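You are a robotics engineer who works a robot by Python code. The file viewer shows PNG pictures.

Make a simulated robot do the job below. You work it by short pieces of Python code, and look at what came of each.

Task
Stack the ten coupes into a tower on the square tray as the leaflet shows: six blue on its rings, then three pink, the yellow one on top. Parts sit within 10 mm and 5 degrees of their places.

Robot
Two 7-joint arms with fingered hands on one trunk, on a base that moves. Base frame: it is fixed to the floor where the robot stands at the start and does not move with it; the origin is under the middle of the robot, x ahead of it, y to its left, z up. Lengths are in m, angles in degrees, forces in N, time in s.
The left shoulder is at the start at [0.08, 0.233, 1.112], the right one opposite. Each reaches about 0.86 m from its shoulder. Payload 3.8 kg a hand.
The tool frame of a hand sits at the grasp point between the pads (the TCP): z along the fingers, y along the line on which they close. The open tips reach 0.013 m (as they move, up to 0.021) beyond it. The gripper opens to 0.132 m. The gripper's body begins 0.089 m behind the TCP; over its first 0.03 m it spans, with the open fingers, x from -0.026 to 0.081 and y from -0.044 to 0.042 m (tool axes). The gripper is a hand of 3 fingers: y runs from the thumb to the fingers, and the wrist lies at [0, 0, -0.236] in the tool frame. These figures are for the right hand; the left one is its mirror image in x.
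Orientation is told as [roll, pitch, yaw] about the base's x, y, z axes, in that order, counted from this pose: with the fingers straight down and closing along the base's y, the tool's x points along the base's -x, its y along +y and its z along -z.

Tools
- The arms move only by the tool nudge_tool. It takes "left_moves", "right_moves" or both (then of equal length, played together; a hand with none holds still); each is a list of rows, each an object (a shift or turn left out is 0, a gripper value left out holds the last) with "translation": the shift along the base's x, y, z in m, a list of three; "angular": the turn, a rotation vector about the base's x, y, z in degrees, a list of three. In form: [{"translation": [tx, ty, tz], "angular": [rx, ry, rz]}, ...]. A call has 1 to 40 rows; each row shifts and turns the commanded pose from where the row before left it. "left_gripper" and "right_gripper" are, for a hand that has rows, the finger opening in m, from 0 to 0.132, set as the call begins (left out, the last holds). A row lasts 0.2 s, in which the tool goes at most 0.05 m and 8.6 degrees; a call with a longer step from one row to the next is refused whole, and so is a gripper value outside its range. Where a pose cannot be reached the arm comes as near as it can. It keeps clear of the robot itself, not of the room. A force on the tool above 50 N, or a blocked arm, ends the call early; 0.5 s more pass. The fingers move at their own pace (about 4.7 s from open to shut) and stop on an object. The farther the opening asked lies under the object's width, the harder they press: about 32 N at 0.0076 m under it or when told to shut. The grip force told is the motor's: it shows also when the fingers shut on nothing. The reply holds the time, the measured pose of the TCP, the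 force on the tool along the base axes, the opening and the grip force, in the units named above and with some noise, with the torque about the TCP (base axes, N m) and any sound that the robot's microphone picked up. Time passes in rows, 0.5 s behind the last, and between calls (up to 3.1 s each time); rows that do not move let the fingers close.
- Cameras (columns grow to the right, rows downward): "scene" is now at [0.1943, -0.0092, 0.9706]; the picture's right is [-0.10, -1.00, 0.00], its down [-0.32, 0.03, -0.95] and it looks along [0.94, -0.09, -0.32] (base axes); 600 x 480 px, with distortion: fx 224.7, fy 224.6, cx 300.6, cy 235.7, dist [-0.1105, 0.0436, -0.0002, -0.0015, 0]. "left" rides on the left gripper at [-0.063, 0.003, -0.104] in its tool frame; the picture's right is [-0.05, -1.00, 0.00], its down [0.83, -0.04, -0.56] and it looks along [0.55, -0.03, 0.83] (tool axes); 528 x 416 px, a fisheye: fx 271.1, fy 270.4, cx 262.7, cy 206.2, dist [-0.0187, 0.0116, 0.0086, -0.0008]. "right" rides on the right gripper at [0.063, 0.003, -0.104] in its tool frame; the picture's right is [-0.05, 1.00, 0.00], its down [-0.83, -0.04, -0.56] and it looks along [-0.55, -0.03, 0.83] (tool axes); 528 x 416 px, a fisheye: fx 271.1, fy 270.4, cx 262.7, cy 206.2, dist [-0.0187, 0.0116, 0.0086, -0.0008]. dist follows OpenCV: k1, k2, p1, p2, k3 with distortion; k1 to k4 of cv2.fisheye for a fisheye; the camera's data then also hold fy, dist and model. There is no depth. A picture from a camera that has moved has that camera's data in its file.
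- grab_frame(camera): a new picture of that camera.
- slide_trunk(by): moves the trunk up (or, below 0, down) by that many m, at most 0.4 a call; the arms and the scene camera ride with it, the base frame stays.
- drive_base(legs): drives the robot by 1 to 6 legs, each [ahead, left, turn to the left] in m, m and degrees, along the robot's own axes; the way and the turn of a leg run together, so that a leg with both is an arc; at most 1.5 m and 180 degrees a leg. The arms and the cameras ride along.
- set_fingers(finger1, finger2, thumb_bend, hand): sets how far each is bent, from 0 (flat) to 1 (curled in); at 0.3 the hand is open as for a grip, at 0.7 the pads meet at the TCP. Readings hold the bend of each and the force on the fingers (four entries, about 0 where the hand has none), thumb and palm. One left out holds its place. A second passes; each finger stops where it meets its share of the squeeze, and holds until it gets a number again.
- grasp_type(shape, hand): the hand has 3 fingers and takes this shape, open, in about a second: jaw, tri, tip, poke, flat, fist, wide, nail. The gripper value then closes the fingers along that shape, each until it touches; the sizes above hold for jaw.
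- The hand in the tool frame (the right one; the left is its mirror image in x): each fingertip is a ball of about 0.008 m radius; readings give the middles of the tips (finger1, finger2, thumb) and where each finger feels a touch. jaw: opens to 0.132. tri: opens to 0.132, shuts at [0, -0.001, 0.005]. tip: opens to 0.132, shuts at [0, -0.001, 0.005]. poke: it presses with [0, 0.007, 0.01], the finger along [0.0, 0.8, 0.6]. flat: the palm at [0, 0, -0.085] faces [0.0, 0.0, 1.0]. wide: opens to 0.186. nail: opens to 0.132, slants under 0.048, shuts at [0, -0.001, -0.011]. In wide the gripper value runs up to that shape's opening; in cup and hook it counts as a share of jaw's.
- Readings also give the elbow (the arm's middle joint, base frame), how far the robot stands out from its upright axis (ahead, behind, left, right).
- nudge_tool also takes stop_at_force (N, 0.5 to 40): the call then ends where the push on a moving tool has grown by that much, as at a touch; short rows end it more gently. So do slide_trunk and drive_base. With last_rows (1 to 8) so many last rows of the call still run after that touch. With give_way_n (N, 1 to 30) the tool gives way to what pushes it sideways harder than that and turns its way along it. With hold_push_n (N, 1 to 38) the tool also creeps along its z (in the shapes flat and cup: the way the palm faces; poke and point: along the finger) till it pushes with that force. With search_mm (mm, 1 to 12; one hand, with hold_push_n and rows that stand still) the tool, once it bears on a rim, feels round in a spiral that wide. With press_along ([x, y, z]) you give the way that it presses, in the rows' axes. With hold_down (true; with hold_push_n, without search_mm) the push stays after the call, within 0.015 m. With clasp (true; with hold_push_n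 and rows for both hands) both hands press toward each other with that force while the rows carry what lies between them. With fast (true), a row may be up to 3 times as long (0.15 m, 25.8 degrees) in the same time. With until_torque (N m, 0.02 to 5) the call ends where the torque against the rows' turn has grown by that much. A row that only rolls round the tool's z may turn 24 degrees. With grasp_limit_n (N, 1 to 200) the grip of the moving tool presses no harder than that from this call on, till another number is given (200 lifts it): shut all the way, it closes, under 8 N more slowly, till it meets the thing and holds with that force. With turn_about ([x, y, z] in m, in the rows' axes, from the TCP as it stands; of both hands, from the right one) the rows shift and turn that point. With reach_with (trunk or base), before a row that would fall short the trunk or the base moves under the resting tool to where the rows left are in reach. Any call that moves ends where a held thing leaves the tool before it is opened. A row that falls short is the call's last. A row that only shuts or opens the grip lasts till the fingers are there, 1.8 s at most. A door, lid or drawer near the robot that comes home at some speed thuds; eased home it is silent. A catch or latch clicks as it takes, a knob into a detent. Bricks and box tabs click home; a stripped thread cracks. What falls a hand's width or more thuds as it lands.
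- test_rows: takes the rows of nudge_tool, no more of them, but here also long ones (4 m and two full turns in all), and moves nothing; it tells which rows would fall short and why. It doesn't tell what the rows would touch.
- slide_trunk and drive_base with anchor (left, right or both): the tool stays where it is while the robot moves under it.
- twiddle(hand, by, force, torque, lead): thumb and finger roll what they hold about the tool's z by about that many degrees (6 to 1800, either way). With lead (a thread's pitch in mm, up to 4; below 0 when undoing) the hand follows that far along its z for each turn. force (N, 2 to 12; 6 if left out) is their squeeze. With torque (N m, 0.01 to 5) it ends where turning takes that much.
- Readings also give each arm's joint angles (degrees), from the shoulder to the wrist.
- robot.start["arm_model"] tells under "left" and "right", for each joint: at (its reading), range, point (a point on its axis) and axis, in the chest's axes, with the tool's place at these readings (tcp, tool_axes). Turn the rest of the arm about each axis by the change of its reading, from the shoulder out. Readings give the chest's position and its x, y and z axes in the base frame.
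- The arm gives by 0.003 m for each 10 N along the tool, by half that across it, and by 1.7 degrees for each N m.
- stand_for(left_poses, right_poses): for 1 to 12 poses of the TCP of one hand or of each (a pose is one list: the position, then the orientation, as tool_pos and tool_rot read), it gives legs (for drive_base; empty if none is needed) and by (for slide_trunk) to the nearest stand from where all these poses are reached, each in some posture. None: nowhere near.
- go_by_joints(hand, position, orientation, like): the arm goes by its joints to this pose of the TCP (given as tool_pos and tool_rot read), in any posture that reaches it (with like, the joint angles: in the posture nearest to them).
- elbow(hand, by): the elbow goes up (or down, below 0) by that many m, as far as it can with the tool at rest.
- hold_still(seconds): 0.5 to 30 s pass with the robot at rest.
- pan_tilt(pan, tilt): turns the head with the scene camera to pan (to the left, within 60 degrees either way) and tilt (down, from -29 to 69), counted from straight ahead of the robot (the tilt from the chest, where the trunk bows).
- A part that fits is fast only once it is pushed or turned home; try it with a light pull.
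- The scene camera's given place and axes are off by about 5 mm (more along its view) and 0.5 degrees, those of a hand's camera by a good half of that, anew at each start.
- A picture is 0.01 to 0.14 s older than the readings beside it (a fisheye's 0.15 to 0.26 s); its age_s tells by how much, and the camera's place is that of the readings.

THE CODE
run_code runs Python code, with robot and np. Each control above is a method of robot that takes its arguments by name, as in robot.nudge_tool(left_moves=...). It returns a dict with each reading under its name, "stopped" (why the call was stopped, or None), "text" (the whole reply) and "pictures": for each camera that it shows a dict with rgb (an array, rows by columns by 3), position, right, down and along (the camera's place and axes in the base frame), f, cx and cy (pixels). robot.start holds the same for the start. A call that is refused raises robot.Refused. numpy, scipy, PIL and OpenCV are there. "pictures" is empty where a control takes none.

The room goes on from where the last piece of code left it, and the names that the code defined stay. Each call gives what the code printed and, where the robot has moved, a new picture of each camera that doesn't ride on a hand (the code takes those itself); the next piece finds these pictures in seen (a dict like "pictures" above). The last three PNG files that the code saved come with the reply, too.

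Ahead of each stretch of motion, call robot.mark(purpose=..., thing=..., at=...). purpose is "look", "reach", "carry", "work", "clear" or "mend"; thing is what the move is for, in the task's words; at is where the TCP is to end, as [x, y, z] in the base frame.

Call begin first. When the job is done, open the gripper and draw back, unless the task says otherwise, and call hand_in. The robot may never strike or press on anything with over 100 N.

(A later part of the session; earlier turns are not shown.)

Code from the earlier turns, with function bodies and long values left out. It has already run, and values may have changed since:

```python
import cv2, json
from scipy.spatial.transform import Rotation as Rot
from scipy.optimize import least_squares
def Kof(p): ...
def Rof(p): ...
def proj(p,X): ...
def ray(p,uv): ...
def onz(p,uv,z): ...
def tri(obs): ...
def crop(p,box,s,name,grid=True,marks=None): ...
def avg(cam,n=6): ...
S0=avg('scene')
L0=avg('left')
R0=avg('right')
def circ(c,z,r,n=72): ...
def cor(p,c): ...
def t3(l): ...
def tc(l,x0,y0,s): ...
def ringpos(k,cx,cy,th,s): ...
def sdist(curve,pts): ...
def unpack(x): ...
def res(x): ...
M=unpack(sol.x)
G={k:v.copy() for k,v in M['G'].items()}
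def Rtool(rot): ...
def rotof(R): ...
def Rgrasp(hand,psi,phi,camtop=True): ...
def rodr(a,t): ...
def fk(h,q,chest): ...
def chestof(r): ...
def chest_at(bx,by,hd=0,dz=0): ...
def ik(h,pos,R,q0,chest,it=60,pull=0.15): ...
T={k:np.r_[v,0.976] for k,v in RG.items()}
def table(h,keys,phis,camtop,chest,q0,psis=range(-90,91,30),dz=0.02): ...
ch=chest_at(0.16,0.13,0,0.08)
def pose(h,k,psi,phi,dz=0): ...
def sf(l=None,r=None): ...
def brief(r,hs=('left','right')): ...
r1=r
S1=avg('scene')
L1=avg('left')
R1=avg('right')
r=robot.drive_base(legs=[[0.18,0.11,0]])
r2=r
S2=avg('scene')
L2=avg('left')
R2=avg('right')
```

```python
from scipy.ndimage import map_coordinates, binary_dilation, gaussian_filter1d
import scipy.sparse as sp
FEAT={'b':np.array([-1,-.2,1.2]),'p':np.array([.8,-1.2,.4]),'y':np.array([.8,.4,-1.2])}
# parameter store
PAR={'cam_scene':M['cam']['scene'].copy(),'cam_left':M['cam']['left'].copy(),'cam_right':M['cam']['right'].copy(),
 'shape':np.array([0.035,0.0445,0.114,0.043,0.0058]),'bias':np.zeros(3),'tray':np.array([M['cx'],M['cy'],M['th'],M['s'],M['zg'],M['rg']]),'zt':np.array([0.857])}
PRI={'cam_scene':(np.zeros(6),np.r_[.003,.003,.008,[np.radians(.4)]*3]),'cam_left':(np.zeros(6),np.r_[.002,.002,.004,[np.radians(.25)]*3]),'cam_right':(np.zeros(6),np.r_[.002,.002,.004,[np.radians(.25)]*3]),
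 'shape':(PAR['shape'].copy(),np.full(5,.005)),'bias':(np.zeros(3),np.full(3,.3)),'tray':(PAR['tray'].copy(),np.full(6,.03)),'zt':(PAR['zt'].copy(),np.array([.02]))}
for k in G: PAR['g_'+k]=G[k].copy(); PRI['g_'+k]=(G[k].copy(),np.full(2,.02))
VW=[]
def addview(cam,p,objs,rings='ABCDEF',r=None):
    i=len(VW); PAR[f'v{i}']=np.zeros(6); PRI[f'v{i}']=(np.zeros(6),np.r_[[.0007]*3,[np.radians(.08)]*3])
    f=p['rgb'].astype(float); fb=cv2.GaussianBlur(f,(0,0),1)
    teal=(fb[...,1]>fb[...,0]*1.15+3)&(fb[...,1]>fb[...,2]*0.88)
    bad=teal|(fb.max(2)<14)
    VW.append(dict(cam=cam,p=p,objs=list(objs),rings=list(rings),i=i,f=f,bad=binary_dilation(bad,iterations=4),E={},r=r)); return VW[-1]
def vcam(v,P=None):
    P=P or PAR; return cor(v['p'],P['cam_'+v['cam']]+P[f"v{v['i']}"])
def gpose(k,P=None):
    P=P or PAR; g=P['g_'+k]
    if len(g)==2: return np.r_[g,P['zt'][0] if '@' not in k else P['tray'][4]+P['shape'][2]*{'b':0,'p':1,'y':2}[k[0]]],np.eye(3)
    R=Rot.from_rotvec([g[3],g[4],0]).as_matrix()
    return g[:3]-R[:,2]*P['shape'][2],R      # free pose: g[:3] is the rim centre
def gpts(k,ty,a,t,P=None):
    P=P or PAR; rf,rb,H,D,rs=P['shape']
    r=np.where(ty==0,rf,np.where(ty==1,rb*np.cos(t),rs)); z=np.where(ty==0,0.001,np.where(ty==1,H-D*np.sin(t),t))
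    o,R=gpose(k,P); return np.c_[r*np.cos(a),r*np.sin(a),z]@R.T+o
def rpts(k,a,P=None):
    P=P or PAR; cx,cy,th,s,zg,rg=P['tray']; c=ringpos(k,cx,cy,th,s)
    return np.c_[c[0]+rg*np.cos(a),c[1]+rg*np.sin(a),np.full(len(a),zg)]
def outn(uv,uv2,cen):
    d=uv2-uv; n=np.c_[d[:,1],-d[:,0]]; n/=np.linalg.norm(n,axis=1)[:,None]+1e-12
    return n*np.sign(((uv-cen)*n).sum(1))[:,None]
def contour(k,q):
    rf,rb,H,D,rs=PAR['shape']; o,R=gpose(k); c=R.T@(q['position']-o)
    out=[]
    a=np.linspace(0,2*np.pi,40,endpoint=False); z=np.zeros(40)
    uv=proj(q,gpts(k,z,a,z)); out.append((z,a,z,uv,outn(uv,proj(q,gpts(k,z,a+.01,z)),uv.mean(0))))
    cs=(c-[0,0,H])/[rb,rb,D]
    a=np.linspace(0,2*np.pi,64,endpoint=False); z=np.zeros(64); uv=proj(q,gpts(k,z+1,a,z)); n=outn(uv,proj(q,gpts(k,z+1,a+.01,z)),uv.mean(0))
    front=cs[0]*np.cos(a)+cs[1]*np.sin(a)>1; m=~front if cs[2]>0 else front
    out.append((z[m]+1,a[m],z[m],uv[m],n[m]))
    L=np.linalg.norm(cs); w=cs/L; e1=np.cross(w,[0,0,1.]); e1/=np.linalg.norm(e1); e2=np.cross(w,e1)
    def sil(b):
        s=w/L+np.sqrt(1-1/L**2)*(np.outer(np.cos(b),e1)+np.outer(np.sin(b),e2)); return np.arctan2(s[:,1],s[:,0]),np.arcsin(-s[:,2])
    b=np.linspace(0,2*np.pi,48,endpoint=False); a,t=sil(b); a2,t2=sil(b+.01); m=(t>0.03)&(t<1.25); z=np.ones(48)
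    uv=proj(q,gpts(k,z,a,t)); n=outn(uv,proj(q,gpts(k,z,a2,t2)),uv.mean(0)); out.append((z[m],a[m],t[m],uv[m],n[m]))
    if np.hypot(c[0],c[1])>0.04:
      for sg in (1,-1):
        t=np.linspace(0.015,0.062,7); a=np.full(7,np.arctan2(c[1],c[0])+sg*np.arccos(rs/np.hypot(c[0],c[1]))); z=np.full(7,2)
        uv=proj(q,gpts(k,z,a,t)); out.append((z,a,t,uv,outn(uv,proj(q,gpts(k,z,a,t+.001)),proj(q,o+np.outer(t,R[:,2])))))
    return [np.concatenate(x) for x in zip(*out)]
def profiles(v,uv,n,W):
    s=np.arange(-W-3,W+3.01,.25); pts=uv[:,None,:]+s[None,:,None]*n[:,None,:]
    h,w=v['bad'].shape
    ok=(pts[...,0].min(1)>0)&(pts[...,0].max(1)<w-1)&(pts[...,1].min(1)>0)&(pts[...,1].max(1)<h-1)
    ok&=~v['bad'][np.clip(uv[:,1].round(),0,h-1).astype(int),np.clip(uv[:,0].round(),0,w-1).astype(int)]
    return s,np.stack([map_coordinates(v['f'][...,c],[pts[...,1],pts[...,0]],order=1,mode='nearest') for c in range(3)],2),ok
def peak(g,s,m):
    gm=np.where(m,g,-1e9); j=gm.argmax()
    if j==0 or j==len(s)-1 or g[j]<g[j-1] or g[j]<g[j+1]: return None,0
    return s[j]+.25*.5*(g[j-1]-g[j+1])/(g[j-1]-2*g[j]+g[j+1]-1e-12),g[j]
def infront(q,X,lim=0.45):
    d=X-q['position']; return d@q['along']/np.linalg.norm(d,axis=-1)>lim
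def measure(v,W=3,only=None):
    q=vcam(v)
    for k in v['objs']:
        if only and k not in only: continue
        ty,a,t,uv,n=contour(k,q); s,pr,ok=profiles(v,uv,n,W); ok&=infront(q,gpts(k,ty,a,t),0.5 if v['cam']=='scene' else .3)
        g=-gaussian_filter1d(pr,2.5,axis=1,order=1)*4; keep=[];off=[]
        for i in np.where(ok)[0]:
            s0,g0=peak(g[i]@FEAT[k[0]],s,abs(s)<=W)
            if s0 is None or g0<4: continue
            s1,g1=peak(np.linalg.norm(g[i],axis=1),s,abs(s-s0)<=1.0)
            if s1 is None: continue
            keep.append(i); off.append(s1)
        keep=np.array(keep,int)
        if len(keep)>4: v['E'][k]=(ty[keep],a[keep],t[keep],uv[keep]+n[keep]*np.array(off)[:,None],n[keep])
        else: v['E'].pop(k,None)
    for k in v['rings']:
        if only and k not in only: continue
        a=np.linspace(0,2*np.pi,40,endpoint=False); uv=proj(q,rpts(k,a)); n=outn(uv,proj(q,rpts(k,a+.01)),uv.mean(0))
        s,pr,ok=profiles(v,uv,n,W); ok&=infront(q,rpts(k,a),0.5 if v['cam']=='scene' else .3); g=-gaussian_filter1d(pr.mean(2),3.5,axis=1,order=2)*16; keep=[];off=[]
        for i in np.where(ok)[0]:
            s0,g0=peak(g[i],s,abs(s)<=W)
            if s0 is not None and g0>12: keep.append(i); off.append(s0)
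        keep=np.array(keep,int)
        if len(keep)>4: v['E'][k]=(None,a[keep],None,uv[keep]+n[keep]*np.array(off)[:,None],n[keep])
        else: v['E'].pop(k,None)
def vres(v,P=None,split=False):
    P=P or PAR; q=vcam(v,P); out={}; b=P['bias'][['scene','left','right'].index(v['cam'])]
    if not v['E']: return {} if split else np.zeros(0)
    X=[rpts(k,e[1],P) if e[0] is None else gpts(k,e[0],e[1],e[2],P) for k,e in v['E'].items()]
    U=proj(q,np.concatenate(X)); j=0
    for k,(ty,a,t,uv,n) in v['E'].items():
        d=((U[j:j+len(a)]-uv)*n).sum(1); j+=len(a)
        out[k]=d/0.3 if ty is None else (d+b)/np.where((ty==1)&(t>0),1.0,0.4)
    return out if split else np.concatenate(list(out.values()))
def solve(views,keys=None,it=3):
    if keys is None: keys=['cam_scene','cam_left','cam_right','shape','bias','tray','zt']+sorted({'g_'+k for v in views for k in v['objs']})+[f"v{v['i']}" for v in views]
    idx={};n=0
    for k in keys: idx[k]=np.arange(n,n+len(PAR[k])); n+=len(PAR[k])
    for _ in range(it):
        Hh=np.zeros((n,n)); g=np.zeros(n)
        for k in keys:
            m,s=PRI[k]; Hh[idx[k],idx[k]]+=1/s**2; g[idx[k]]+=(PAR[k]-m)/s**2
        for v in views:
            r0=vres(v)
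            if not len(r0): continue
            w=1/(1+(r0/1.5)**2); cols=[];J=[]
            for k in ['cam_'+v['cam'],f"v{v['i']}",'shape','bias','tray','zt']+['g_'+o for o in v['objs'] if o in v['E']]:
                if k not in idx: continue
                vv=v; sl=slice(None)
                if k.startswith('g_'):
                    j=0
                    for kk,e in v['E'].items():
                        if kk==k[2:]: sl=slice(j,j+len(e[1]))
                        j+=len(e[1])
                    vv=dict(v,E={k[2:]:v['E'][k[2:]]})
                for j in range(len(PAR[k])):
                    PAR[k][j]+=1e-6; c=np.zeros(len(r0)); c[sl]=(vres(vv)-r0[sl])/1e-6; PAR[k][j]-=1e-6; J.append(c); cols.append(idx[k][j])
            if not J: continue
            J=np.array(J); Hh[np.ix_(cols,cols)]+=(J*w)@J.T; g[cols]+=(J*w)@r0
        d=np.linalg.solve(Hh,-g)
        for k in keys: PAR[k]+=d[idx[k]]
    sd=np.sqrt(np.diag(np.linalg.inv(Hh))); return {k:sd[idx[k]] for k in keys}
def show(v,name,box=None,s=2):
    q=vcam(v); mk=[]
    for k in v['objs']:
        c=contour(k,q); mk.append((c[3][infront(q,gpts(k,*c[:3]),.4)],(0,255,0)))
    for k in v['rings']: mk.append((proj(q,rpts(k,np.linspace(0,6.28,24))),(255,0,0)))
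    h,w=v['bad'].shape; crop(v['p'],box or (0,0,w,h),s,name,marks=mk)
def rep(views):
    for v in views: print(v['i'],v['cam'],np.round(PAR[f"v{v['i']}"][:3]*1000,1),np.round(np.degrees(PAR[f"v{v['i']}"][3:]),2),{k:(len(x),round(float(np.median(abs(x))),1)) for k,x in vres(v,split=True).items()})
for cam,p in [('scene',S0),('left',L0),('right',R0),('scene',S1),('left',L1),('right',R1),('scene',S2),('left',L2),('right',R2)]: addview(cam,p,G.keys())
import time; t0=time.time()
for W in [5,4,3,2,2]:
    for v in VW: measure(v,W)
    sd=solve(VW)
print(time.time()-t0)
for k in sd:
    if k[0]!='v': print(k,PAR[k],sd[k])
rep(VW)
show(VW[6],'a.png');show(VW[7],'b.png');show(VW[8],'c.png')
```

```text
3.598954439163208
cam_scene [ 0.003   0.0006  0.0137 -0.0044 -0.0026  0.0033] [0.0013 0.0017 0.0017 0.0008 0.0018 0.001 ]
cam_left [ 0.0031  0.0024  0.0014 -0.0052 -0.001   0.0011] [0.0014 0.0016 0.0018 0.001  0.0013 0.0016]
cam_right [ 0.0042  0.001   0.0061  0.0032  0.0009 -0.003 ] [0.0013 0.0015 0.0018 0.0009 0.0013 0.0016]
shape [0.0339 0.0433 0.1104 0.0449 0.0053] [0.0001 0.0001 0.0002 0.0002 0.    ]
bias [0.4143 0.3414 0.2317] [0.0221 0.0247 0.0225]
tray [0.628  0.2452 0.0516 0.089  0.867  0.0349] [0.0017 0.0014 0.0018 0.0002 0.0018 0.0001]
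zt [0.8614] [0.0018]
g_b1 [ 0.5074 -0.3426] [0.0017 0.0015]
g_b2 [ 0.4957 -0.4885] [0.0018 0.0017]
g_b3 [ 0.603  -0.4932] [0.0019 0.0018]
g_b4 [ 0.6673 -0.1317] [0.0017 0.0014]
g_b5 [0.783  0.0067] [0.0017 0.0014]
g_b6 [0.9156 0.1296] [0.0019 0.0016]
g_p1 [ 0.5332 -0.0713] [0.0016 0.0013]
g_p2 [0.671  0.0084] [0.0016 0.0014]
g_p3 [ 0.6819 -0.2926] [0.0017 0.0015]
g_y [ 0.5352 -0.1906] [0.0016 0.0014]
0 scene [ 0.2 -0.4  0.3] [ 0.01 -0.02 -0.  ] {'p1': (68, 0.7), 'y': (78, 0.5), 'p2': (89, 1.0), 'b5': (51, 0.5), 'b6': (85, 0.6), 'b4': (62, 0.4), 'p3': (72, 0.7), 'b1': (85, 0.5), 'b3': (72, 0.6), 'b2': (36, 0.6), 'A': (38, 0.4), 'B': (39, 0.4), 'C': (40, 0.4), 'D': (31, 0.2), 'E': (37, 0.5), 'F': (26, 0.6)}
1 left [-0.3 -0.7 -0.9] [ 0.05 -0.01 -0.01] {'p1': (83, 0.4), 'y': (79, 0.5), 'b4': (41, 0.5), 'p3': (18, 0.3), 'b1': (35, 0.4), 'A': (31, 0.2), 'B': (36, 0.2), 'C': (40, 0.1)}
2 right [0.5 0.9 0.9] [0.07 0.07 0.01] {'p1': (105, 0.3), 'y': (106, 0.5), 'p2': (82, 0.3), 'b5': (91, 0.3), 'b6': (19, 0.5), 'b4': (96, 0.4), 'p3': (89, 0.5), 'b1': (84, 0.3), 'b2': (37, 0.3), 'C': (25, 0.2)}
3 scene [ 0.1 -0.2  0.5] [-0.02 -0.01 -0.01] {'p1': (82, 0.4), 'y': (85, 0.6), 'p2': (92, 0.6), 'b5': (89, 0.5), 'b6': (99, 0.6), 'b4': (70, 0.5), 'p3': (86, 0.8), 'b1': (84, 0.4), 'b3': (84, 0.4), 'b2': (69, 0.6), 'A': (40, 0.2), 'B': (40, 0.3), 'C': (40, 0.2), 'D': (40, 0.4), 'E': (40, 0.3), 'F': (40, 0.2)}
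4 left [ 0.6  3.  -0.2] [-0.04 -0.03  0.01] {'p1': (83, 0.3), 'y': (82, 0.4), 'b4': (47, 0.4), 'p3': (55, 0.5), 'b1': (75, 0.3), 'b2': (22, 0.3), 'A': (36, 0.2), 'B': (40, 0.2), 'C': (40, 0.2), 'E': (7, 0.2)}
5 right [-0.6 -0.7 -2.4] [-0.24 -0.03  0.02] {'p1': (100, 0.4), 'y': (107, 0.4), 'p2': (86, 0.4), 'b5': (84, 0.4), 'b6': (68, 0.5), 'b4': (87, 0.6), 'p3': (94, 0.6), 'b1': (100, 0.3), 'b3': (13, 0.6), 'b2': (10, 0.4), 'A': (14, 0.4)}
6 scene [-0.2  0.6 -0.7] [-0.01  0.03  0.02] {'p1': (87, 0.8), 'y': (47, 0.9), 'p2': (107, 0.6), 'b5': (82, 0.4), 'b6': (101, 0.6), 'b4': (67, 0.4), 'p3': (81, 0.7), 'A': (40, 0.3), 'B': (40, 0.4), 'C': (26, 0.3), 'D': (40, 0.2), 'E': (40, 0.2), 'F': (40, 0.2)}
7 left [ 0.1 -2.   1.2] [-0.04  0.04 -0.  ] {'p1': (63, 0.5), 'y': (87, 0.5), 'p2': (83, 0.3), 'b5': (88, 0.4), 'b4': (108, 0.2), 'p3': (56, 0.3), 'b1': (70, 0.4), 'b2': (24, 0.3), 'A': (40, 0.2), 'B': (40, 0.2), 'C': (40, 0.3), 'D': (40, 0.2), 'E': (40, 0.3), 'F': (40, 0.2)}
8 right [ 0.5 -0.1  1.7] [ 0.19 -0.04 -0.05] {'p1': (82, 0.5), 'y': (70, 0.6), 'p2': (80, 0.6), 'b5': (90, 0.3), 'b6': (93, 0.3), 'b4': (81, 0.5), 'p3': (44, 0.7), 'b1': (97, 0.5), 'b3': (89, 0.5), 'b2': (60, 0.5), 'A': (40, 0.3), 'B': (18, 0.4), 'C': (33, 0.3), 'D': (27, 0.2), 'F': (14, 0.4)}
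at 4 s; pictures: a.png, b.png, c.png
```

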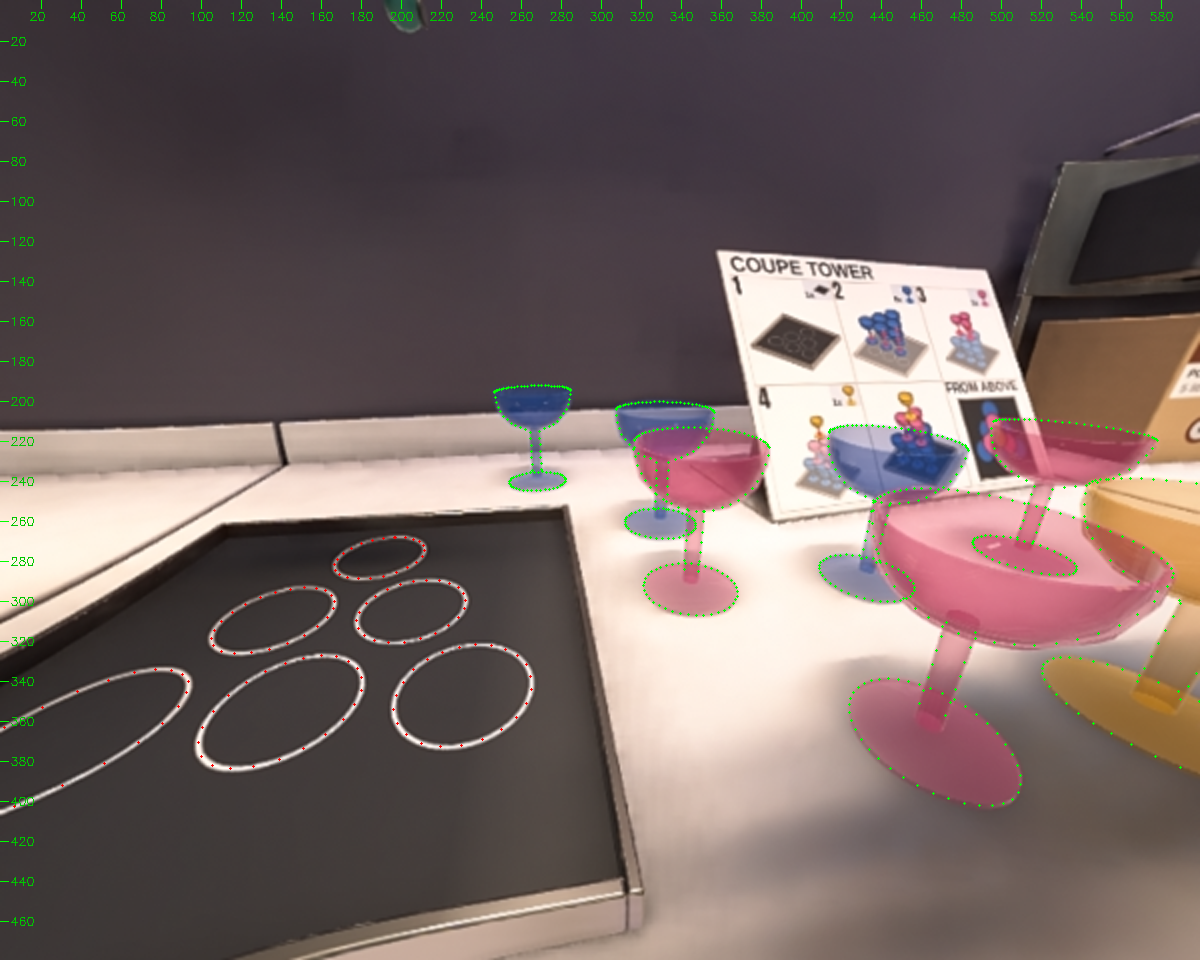

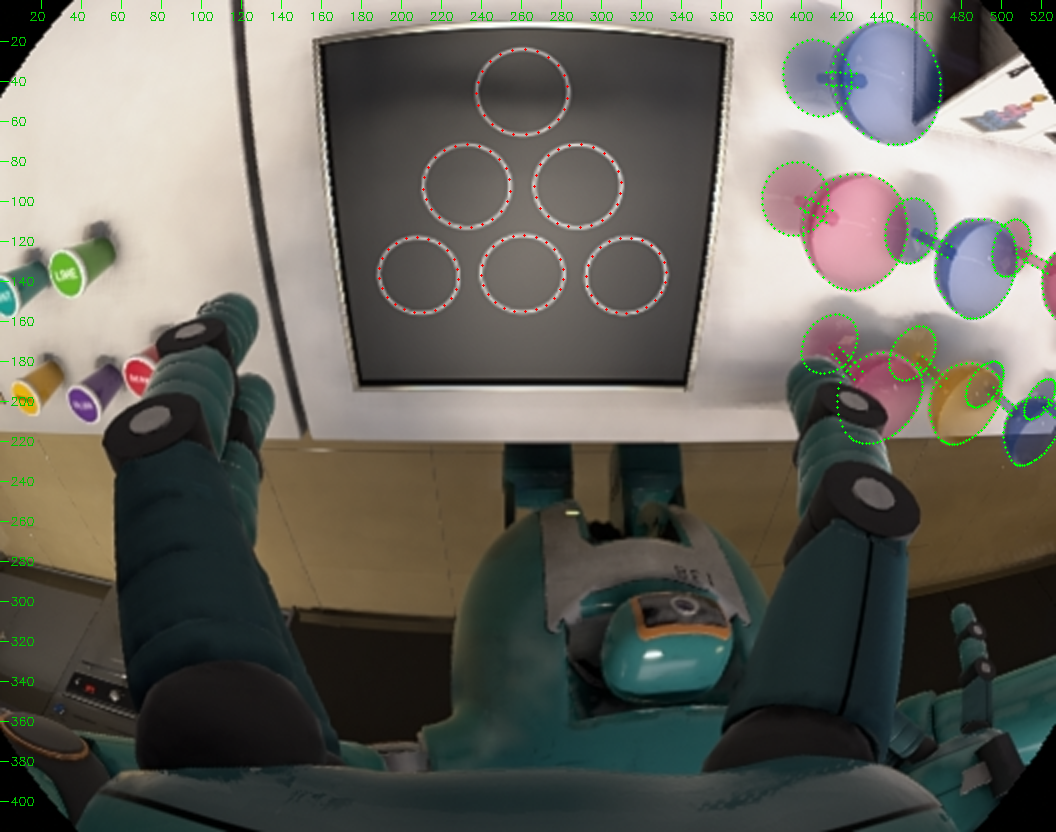

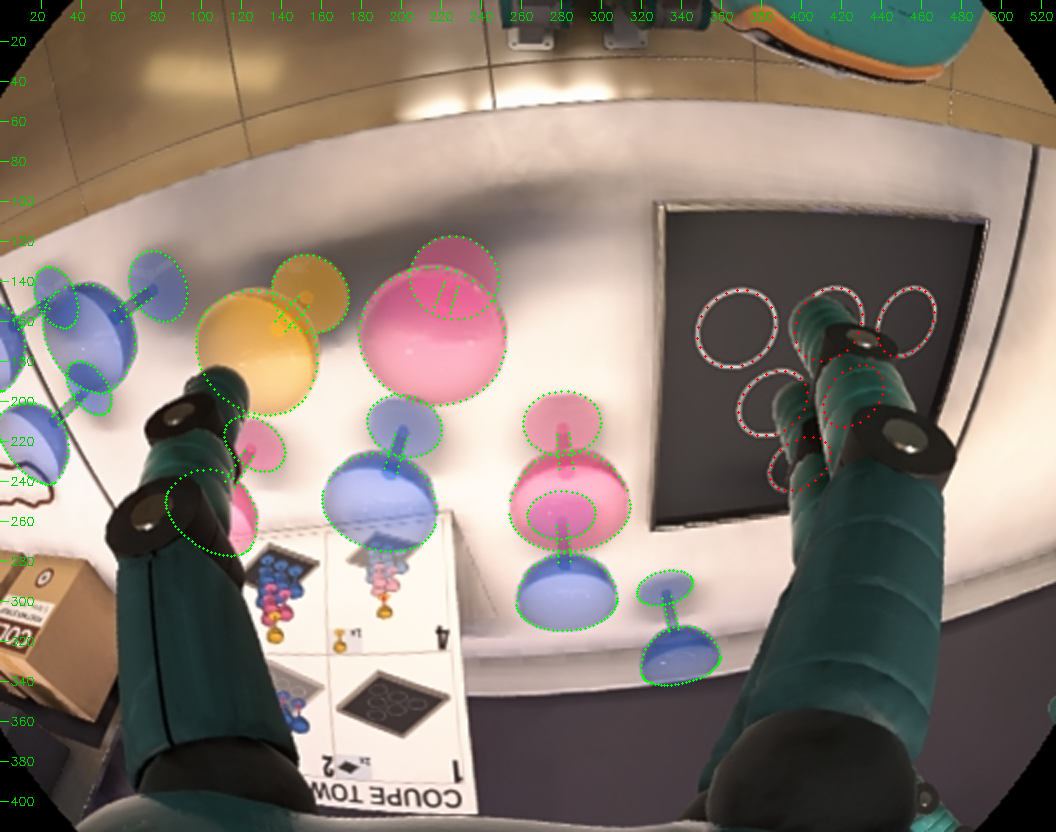

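```python
for i in (3,4,5): PRI[f'v{i}']=(np.zeros(6),np.r_[[.005]*3,[np.radians(.4)]*3])
for i in (6,7,8): PRI[f'v{i}']=(np.zeros(6),np.r_[[.0015]*3,[np.radians(.12)]*3])
sd=solve(VW)
for k in sd:
    if k[0]!='v': print(k,PAR[k],sd[k])
print([np.round(PAR[f'v{i}'][:3]*1000,1) for i in range(9)])
def toolcam(h):
    p={'left':L0,'right':R0}[h]; R=Rtool(robot.start[h+'_tool_rot']); t=np.array(robot.start[h+'_tool_pos'])
    q=dict(p); q['position']=R.T@(p['position']-t)
    for k in ('right','down','along'): q[k]=R.T@p[k]
    return q
tcR=cor(toolcam('right'),PAR['cam_right']); print(toolcam('right')['position'],tcR['position'],toolcam('left')['position'])
def onx(q,uv,x):
    d=ray(q,uv)[0]; return q['position']+d*(x-q['position'][0])/d[0]
print(onx(tcR,(431,169),.021),onx(tcR,(452,216),.023),onx(tcR,(89,206),.01),onx(tcR,(76,255),.012))
print(proj(tcR,r2['right_fingertips']))
from scipy.interpolate import PchipInterpolator, CubicSpline
CMD={h:[np.array(r2[h+'_tool_pos']),Rtool(r2[h+'_tool_rot'])] for h in ('left','right')}
def smooth_path(pts,rad=0.04):
    pts=[np.array(p,float) for p in pts]; out=[pts[0]]
    for i in range(1,len(pts)-1):
        a,b,c=pts[i-1:i+2]; la=np.linalg.norm(a-b); lc=np.linalg.norm(c-b)
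        ra=rad[i-1] if np.ndim(rad) else rad
        ra1=min(ra,la*(0.5 if i>1 else .9)); rc=min(ra,lc*(0.5 if i<len(pts)-2 else .9))
        p0=b+(a-b)/la*ra1; p2=b+(c-b)/lc*rc
        for t in np.linspace(0,1,12): out.append((1-t)**2*p0+2*t*(1-t)*b+t*t*p2)
    out.append(pts[-1]); return np.array(out)
def plan(h,wps,R1=None,step=0.035,astep=6,rad=0.04,n=None,rot=(0,1),nmin=2,start=None):
    p0,Ra=start or CMD[h]; R1=Ra if R1 is None else R1
    C=smooth_path([p0]+list(wps),rad); s=np.r_[0,np.cumsum(np.linalg.norm(np.diff(C,axis=0),axis=1))]; L=s[-1]
    rv=Rot.from_matrix(R1@Ra.T).as_rotvec(); ang=np.degrees(np.linalg.norm(rv))
    if n is None: n=max(nmin,int(np.ceil(max(L/step,ang/astep/(rot[1]-rot[0]))+1.9)))
    i=np.arange(n); w=np.minimum(1,np.minimum(i+1,n-i)/3.0); u=np.r_[0,np.cumsum(w)/w.sum()]
    Ps=np.stack([np.interp(u*L,s,C[:,j]) for j in range(3)],1); f=np.clip((u-rot[0])/(rot[1]-rot[0]),0,1)
    rows=[{'translation':[float(x) for x in Ps[j+1]-Ps[j]],'angular':[float(x) for x in np.degrees(rv)*(f[j+1]-f[j])]} for j in range(n)]
    return dict(h=h,rows=rows,P=Ps,R=[Rot.from_rotvec(rv*x).as_matrix()@Ra for x in f])
def test(*pl):
    o=robot.test_rows(**{p['h']+'_moves':p['rows'] for p in pl}); print(o['text']); return o
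ZR={'translation':[0,0,0],'angular':[0,0,0]}
LAST=r2
def go(*pl,**kw):
    global LAST
    n=max(len(p['rows']) for p in pl)
    r=robot.nudge_tool(**{p['h']+'_moves':p['rows']+[ZR]*(n-len(p['rows'])) for p in pl},**kw); LAST=r
    for p in pl:
        h=p['h']; CMD[h]=[p['P'][-1].copy(),p['R'][-1].copy()]
        print(h,'err mm',np.round((np.array(r[h+'_tool_pos'])-CMD[h][0])*1000,1),'deg',np.round(np.degrees(Rot.from_matrix(Rtool(r[h+'_tool_rot'])@CMD[h][1].T).as_rotvec()),2))
    brief(r,[p['h'] for p in pl]); return r
def rim(k):
    o,R=gpose(k); return o+R[:,2]*PAR['shape'][2]
for phi in (28,31,34):
    Rg=Rgrasp('left',-17,phi); c=rim('b6')
    pl=plan('left',[c-Rg[:,2]*0.08,c+Rg[:,2]*0.006],Rg,rot=(0,.75)); test(pl)
    print(phi,ik('left',c+Rg[:,2]*0.006,Rg,r2['left_joint angles'],chestof(r2)))
crop(R2,(40,130,500,300),3,'a.png',marks=[(proj(tcR,r2['right_fingertips']),(255,0,0))])
```

```text
cam_scene [ 0.0034  0.0014  0.0116 -0.0042 -0.0019  0.0035] [0.0014 0.0018 0.0018 0.0012 0.0024 0.0013]
cam_left [ 0.0018  0.0018 -0.0013 -0.0051 -0.0012  0.0017] [0.0015 0.0017 0.002  0.0013 0.0017 0.0021]
cam_right [ 0.0031  0.0007  0.0042  0.0049  0.001  -0.0023] [0.0014 0.0016 0.002  0.0012 0.0016 0.0021]
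shape [0.0342 0.0436 0.1113 0.0453 0.0054] [0.0001 0.0002 0.0004 0.0002 0.    ]
bias [0.4166 0.3456 0.2357] [0.0221 0.0247 0.0225]
tray [0.6291 0.2468 0.0508 0.0897 0.8657 0.0352] [0.0019 0.0016 0.0023 0.0003 0.0019 0.0001]
zt [0.8601] [0.0019]
g_b1 [ 0.5069 -0.346 ] [0.0018 0.0019]
g_b2 [ 0.495  -0.4932] [0.002  0.0023]
g_b3 [ 0.6033 -0.4981] [0.0021 0.0023]
g_b4 [ 0.6684 -0.1334] [0.0019 0.0015]
g_b5 [0.7853 0.0061] [0.0021 0.0016]
g_b6 [0.9191 0.13  ] [0.0025 0.0018]
g_p1 [ 0.5332 -0.0724] [0.0017 0.0014]
g_p2 [0.6723 0.0079] [0.0019 0.0015]
g_p3 [ 0.6831 -0.2957] [0.002  0.0019]
g_y [ 0.5351 -0.1927] [0.0017 0.0015]
[array([0.4, 0.1, 0. ]), array([ 0.2,  0.5, -0.2]), array([ 0.2,  0. , -0.1]), array([ 0.3, -0.4,  0.1]), array([1.3, 5.3, 0.5]), array([-0.8, -2.1, -3.7]), array([-1. , -0.1,  0.3]), array([-0. , -2. ,  0.7]), array([1.1, 0.6, 1.3])]
[ 0.064  -0.0009 -0.1026] [ 0.0609  0.002  -0.0995] [-0.0628  0.0035 -0.1028]
[ 0.021   0.0635 -0.0183] [ 0.023   0.0508 -0.0507] [ 0.01   -0.0757 -0.0166] [ 0.012  -0.0603 -0.0492]
[[421.7721 165.061 ]
 [410.0655 206.4451]
 [116.8399 199.1014]]
every row is in reach
left fingertips at the last pose, as now bent (base frame): [[0.956, 0.197, 0.966], [0.936, 0.203, 0.955], [0.902, 0.057, 0.961]]
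28 (array([103.9136,  17.9528, -74.5433,  29.5903, -97.0981,  62.6554, -72.1583]), np.float64(1.2114513971452563e-14), np.float64(27.590267461901302))
every row is in reach
left fingertips at the last pose, as now bent (base frame): [[0.957, 0.197, 0.968], [0.937, 0.203, 0.955], [0.903, 0.057, 0.962]]
31 (array([102.6525,  22.2769, -75.9357,  39.0607, -99.9714,  59.6806, -65.7996]), np.float64(1.9674779793527108e-16), np.float64(37.06069926769237))
every row is in reach
left fingertips at the last pose, as now bent (base frame): [[0.957, 0.197, 0.968], [0.938, 0.202, 0.954], [0.904, 0.057, 0.962]]
34 (array([ 101.7963,   25.3697,  -77.2811,   45.8644, -102.8938,   56.6774,  -60.5607]), np.float64(2.38268017442136e-16), np.float64(43.86444641699693))
at 4 s; pictures: scene, a.png
```

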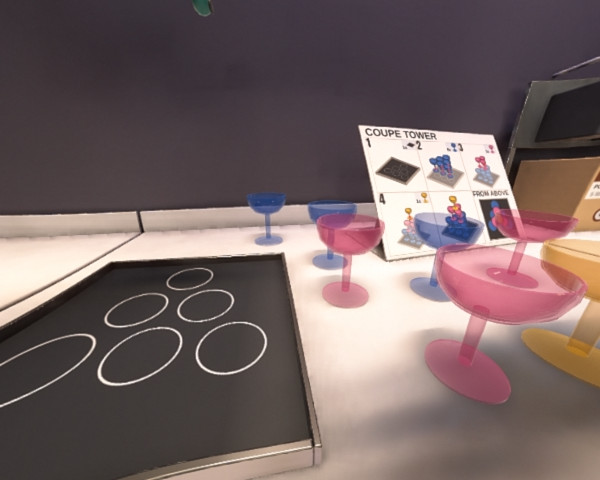

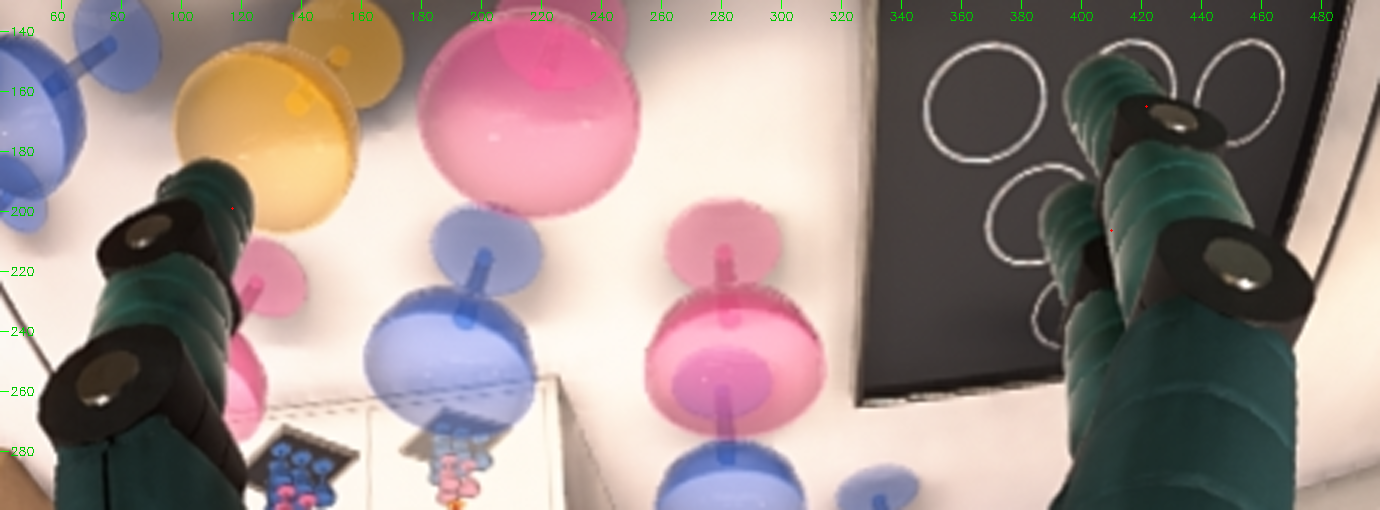

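```python
for h,ps in [('left',[L0,L1,L2]),('right',[R0,R1,R2])]:
    for p,r in zip(ps,[robot.start,r1,r2]):
        R=Rtool(r[h+'_tool_rot']); t=np.array(r[h+'_tool_pos'])
        f=fk(h,r[h+'_joint angles'],chestof(r))
        print(h,R.T@(p['position']-t),R.T@p['right'],R.T@p['along'],'fk-read',f[0]-t, r[h+'_fingertips'])
o=robot.grab_frame(camera='right'); print(o.keys(), o['pictures']['right']['position'])
o=robot.grab_frame(camera='right'); print(o['pictures']['right']['position'],R2['position'])
o=robot.grab_frame(camera='left'); print(o['pictures']['left']['position'],L2['position'])
crop(R2,(370,135,460,235),9,'a.png')
crop(R2,(70,165,150,235),9,'b.png')
crop(L0,(40,130,500,300),3,'c.png')
```

```text
left [-0.0628  0.0035 -0.1028] [-0.0519 -0.9986  0.0011] [ 0.5545 -0.0279  0.8317] fk-read [-0.0009  0.0007  0.0004] [[-0.0113, 0.0733, 0.0049], [0.0118, 0.0733, 0.0049], [-0.0002, -0.0745, 0.004]]
left [-0.064   0.0038 -0.1042] [-0.0515 -0.9987  0.0003] [ 0.5541 -0.0283  0.8319] fk-read [ 0.001  -0.0009  0.0008] [[-0.0113, 0.0733, 0.0049], [0.0118, 0.0733, 0.0049], [-0.0002, -0.0745, 0.004]]
left [-0.0631  0.0043 -0.1026] [-0.052  -0.9987  0.0033] [ 0.5558 -0.0261  0.831 ] fk-read [ 0.0009 -0.0009 -0.0008] [[-0.0113, 0.0733, 0.0049], [0.0118, 0.0733, 0.0049], [-0.0002, -0.0745, 0.004]]
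right [ 0.064  -0.0009 -0.1026] [-0.0544  0.9986  0.0021] [-0.5551 -0.0321  0.8311] fk-read [-0.0015 -0.002  -0.0009] [[0.0119, 0.0745, 0.0043], [-0.0121, 0.0741, 0.005], [0.0006, -0.0745, 0.0038]]
right [ 0.0632  0.0008 -0.1047] [-0.0521  0.9986 -0.0016] [-0.5539 -0.0275  0.8322] fk-read [ 0.0008 -0.0027  0.0013] [[0.0119, 0.0745, 0.0043], [-0.0121, 0.0741, 0.005], [0.0006, -0.0745, 0.0038]]
right [ 0.0627  0.0025 -0.1038] [-0.0526  0.9986  0.0008] [-0.5563 -0.0299  0.8305] fk-read [ 0.0011 -0.0004 -0.001 ] [[0.0119, 0.0745, 0.0043], [-0.0121, 0.0741, 0.005], [0.0006, -0.0745, 0.0038]]
dict_keys(['stopped', 'text', 'taken', 'pictures']) [ 0.3952 -0.0138  1.2564]
[ 0.3952 -0.0138  1.2564] [ 0.3952 -0.0138  1.2564]
[0.7313 0.2503 1.3051] [0.7313 0.2503 1.3051]
at 4 s; pictures: a.png, b.png, c.png
```

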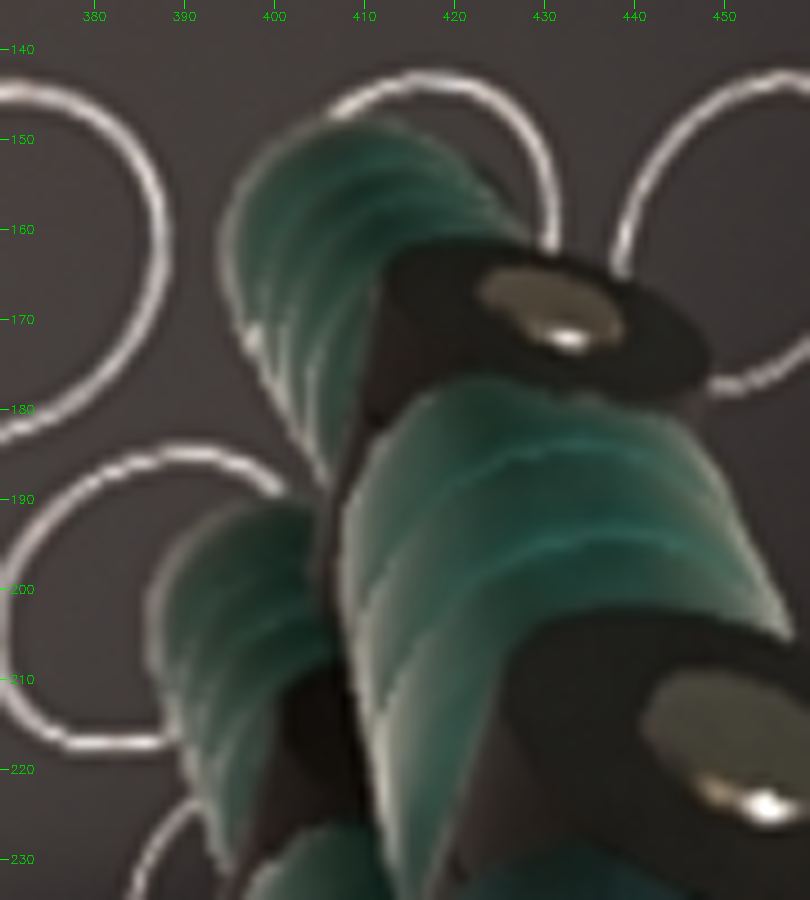

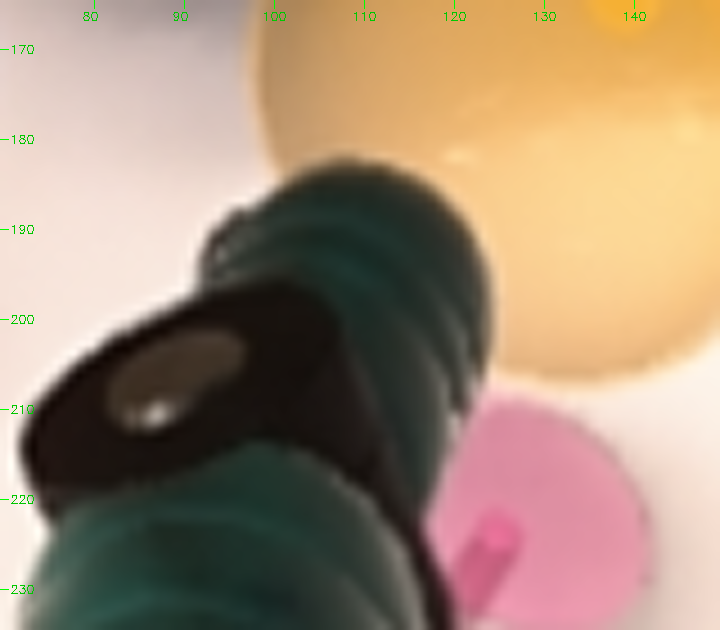

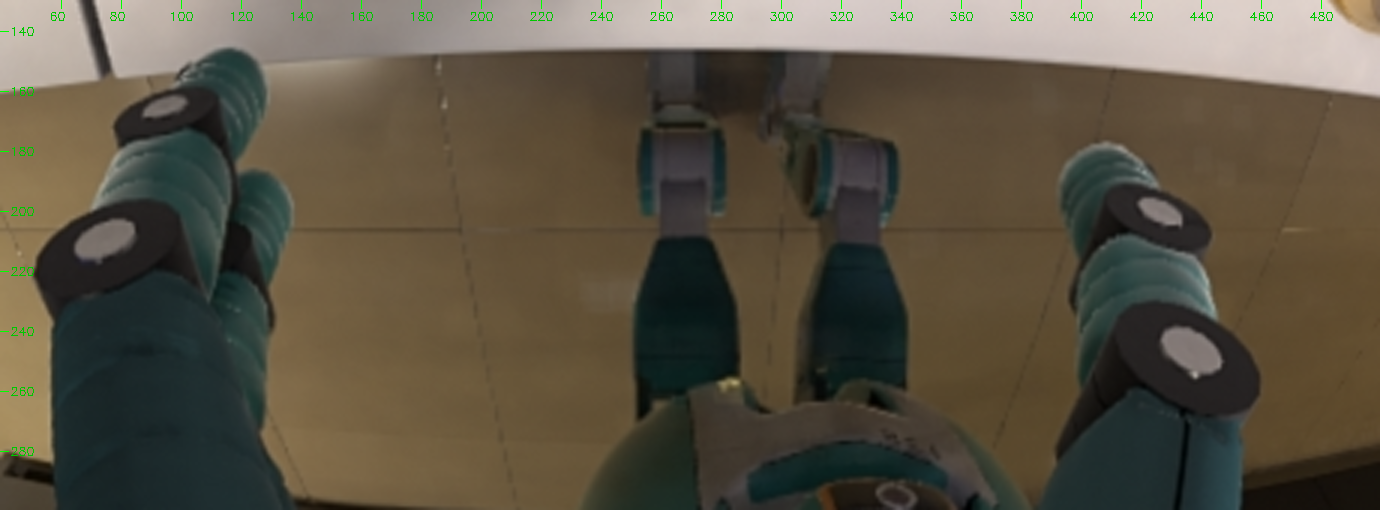

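```python
def mount(h):
    s=1 if h=='right' else -1; p=dict({'left':L0,'right':R0}[h])
    al=np.array([-s*0.555,-0.0285,0.8314]); al/=np.linalg.norm(al); ri=np.array([-0.0522,s*0.9986,0.0]); ri-=al*(ri@al); ri/=np.linalg.norm(ri)
    p.update(position=np.array([s*0.0631,0.003,-0.1037]),right=ri,along=al,down=np.cross(al,ri)); return p
MT={h:mount(h) for h in ('left','right')}
def toolpose(h,p):
    R=Rof(p).T@Rof(MT[h]); return p['position']-R@MT[h]['position'],R
TIPOB={'right':[(r2['right_fingertips'][0],.008,tc([(219,245),(232,195),(270,148),(330,118),(375,115),(430,132),(228,295)],370,135,9)),(r2['right_fingertips'][1],.008,tc([(145,620),(155,575),(185,532),(235,503),(150,665)],370,135,9)),(r2['right_fingertips'][2],.0085,tc([(345,157),(400,166),(445,195),(480,245),(492,300),(290,175)],70,165,9))],
'left':[(r2['left_fingertips'][0],.008,tc([(232,48),(255,58),(268,90),(205,57)],40,130,3)),(r2['left_fingertips'][1],.008,tc([(258,169),(280,180),(294,215)],40,130,3)),(r2['left_fingertips'][2],.0085,tc([(1060,185),(1072,155),(1105,142),(1135,151)],40,130,3))]}
for h in TIPOB:
    def f(x):
        q=cor(MT[h],np.r_[x[:3],PAR['cam_'+h][3:]])
        return np.concatenate([np.linalg.norm(np.cross(ray(q,uv),np.array(c)-q['position']),axis=1)-rr-x[3] for c,rr,uv in TIPOB[h]]+[[x[3]*.5]])/0.0002
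    s=least_squares(f,np.zeros(4),x_scale=.001); print(h,s.x,np.std(s.fun),np.sqrt(np.diag(np.linalg.inv(s.jac.T@s.jac))),PAR['cam_'+h])
    PRI['cam_'+h]=(np.r_[s.x[:3],0,0,0],np.r_[.0005,.0005,.001,[np.radians(.25)]*3])
sd=solve(VW)
for k in sd:
    if k[0]!='v': print(k,PAR[k],sd[k])
for h,p in [('left',L2),('right',R2)]:
    t,R=toolpose(h,p); print(t,rotof(R)); CMD[h]=[t,R]
```

```text
right [ 0.0045  0.0003  0.0032 -0.0003] 1.0316178618668526 [0.0001 0.0002 0.0002 0.0001] [ 0.0031  0.0007  0.0042  0.0049  0.001  -0.0023]
left [-0.0008  0.0015  0.0006 -0.0003] 2.2689759424481246 [0.0001 0.0002 0.0003 0.0002] [ 0.0018  0.0018 -0.0013 -0.0051 -0.0012  0.0017]
cam_scene [ 0.0018  0.0021  0.0111 -0.0042 -0.0027  0.0032] [0.0009 0.001  0.0009 0.0012 0.0021 0.0013]
cam_left [-0.0006  0.0017 -0.0002 -0.005  -0.0007  0.0011] [0.0005 0.0005 0.0008 0.0013 0.0015 0.0018]
cam_right [ 0.0048  0.0002  0.0041  0.005   0.0014 -0.003 ] [0.0005 0.0005 0.0008 0.0012 0.0015 0.0018]
shape [0.0342 0.0437 0.1113 0.0453 0.0054] [0.0001 0.0001 0.0003 0.0002 0.    ]
bias [0.4164 0.345  0.2362] [0.0221 0.0247 0.0225]
tray [0.6284 0.2489 0.0517 0.0897 0.8651 0.0352] [0.001  0.0009 0.0019 0.0002 0.001  0.0001]
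zt [0.8595] [0.001]
g_b1 [ 0.5068 -0.3441] [0.001  0.0011]
g_b2 [ 0.495  -0.4913] [0.0012 0.0014]
g_b3 [ 0.6033 -0.4961] [0.0012 0.0015]
g_b4 [ 0.6681 -0.1313] [0.0009 0.0009]
g_b5 [0.7848 0.0084] [0.0011 0.0009]
g_b6 [0.9185 0.1324] [0.0015 0.0011]
g_p1 [ 0.5328 -0.0704] [0.0007 0.0007]
g_p2 [0.6719 0.01  ] [0.0009 0.0008]
g_p3 [ 0.6829 -0.2936] [0.0011 0.0011]
g_y [ 0.5349 -0.1908] [0.0008 0.0008]
[0.6683 0.2472 1.2013] [ 0.0655 -0.0467  0.2045]
[ 0.4586 -0.0168  1.1529] [ 0.0243 -0.1893 -0.0387]
at 4 s; pictures: none, as the robot has not moved
```

```python
ON=list(G.keys())
def look(cam,objs=None,n=3,Ws=(5,3,2),keys=None,rings='ABCDEF'):
    v=addview(cam,avg(cam,n),ON if objs is None else objs,rings=rings,r=LAST)
    for W in Ws:
        measure(v,W); solve([v],[f"v{v['i']}"]+(keys or []),it=2)
    return v
def truetool(v):
    h=v['cam']; q=vcam(v); m=cor(MT[h],PAR['cam_'+h]); R=Rof(q).T@Rof(m); return q['position']-R@m['position'],R
def rvd(Ra,Rb): return np.round(np.degrees(Rot.from_matrix(Ra@Rb.T).as_rotvec()),2)
def status(v):
    h=v['cam']; t,R=truetool(v); t2,R2_=toolpose(h,v['p'])
    print('seen tool - cmd',np.round((t-CMD[h][0])*1000,1),rvd(R,CMD[h][1]),' given - cmd',np.round((t2-CMD[h][0])*1000,1),rvd(R2_,CMD[h][1])); rep([v])
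Rg=Rgrasp('left',-17,28); c=rim('b6')
robot.mark(purpose='reach',thing='blue coupe',at=[float(x) for x in c+Rg[:,2]*0.004])
pl=plan('left',[c-Rg[:,2]*0.12,c-Rg[:,2]*0.045],Rg,rad=0.08,rot=(0,.85))
r=go(pl,left_gripper=0.11); print(r['left_fingertips'],list(r['pictures']))
v=look('left'); status(v)
sd=solve(VW,it=2); status(v); print(rim('b6'),PAR['shape'],PAR['tray'])
show(v,'a.png')
```

```text
left err mm [ 1.2 -2.7  1.3] deg [-0.22  0.17 -0.04]
t 6.3 stopped None base [0.1814, 0.1105, 0.2] chest [0.1845, 0.111, 1.1639]
  left [0.8995, 0.1358, 1.0118] [-0.3, -27.9, -16.9] F [0.1, -0.5, 0.1] w 0.1085 g 0.1 ff [0.0, 0.0, 0.1, 0.0, 0.1, 0.0] q [106.3, 26.8, -75.7, 45.9, -97.0, 66.9, -63.5]
  > left joints allow a turn about the tool's z of: [110.0, -240.0]
[[-0.0123, 0.0623, 0.005], [0.0122, 0.0631, 0.0051], [0.0004, -0.0643, 0.0046]] []
seen tool - cmd [ 0.7 -1.5  0.3] [0.07 0.19 0.  ]  given - cmd [ 1.2 -2.5 -1.3] [-0.2   0.17  0.01]
9 left [-0.2  0.7 -1.5] [-0.09 -0.26 -0.02] {'p1': (20, 0.5), 'y': (42, 0.4), 'p2': (21, 1.1), 'b5': (43, 0.4), 'b6': (100, 0.5), 'b4': (64, 0.4), 'D': (22, 0.2), 'E': (14, 0.2), 'F': (40, 0.2)}
seen tool - cmd [ 1.3 -2.2 -0.6] [-0.08  0.16 -0.  ]  given - cmd [ 1.2 -2.5 -1.3] [-0.2   0.17  0.01]
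9 left [-0.   0.1 -0.7] [-0.02 -0.12  0.  ] {'p1': (20, 0.3), 'y': (42, 0.4), 'p2': (21, 1.0), 'b5': (43, 0.4), 'b6': (100, 0.5), 'b4': (64, 0.4), 'D': (22, 0.1), 'E': (14, 0.2), 'F': (40, 0.1)}
[0.9193 0.1318 0.9703] [0.0342 0.0437 0.1114 0.0453 0.0054] [0.6292 0.249  0.0499 0.0899 0.8644 0.0353]
at 6 s; pictures: scene, a.png
```

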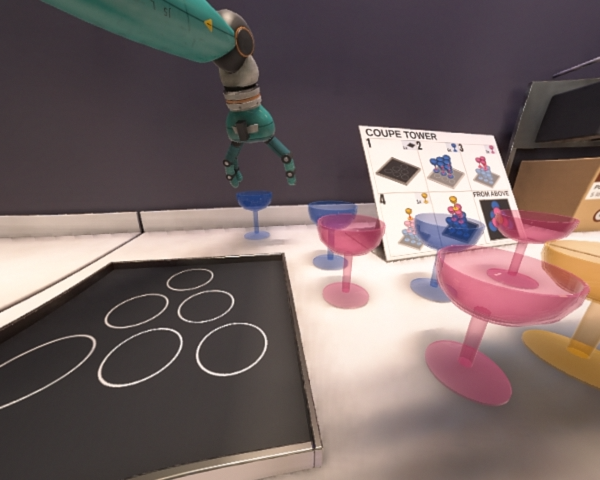

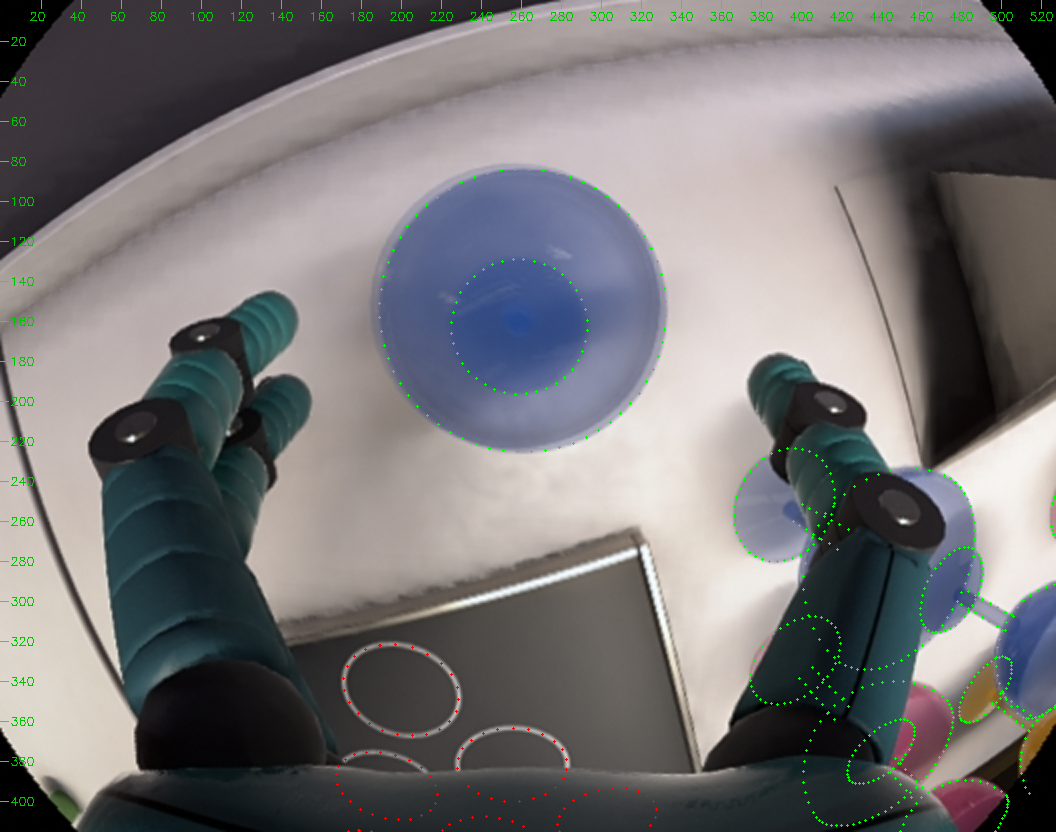

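```python
vs=look('scene'); rep([vs])
show(vs,'a.png',box=(200,130,360,270),s=6)
show(VW[6],'b.png',box=(200,130,360,270),s=6)
show(v,'c.png',box=(170,70,350,240),s=6)
```

```text
10 scene [-1.1 -0.2  0.6] [0.   0.03 0.02] {'p1': (82, 0.6), 'y': (49, 1.0), 'p2': (106, 0.5), 'b5': (83, 0.6), 'b4': (74, 0.4), 'p3': (84, 0.7), 'A': (40, 0.4), 'B': (40, 0.4), 'C': (26, 0.4), 'D': (40, 0.2), 'E': (40, 0.2), 'F': (40, 0.2)}
at 7 s; pictures: a.png, b.png, c.png
```

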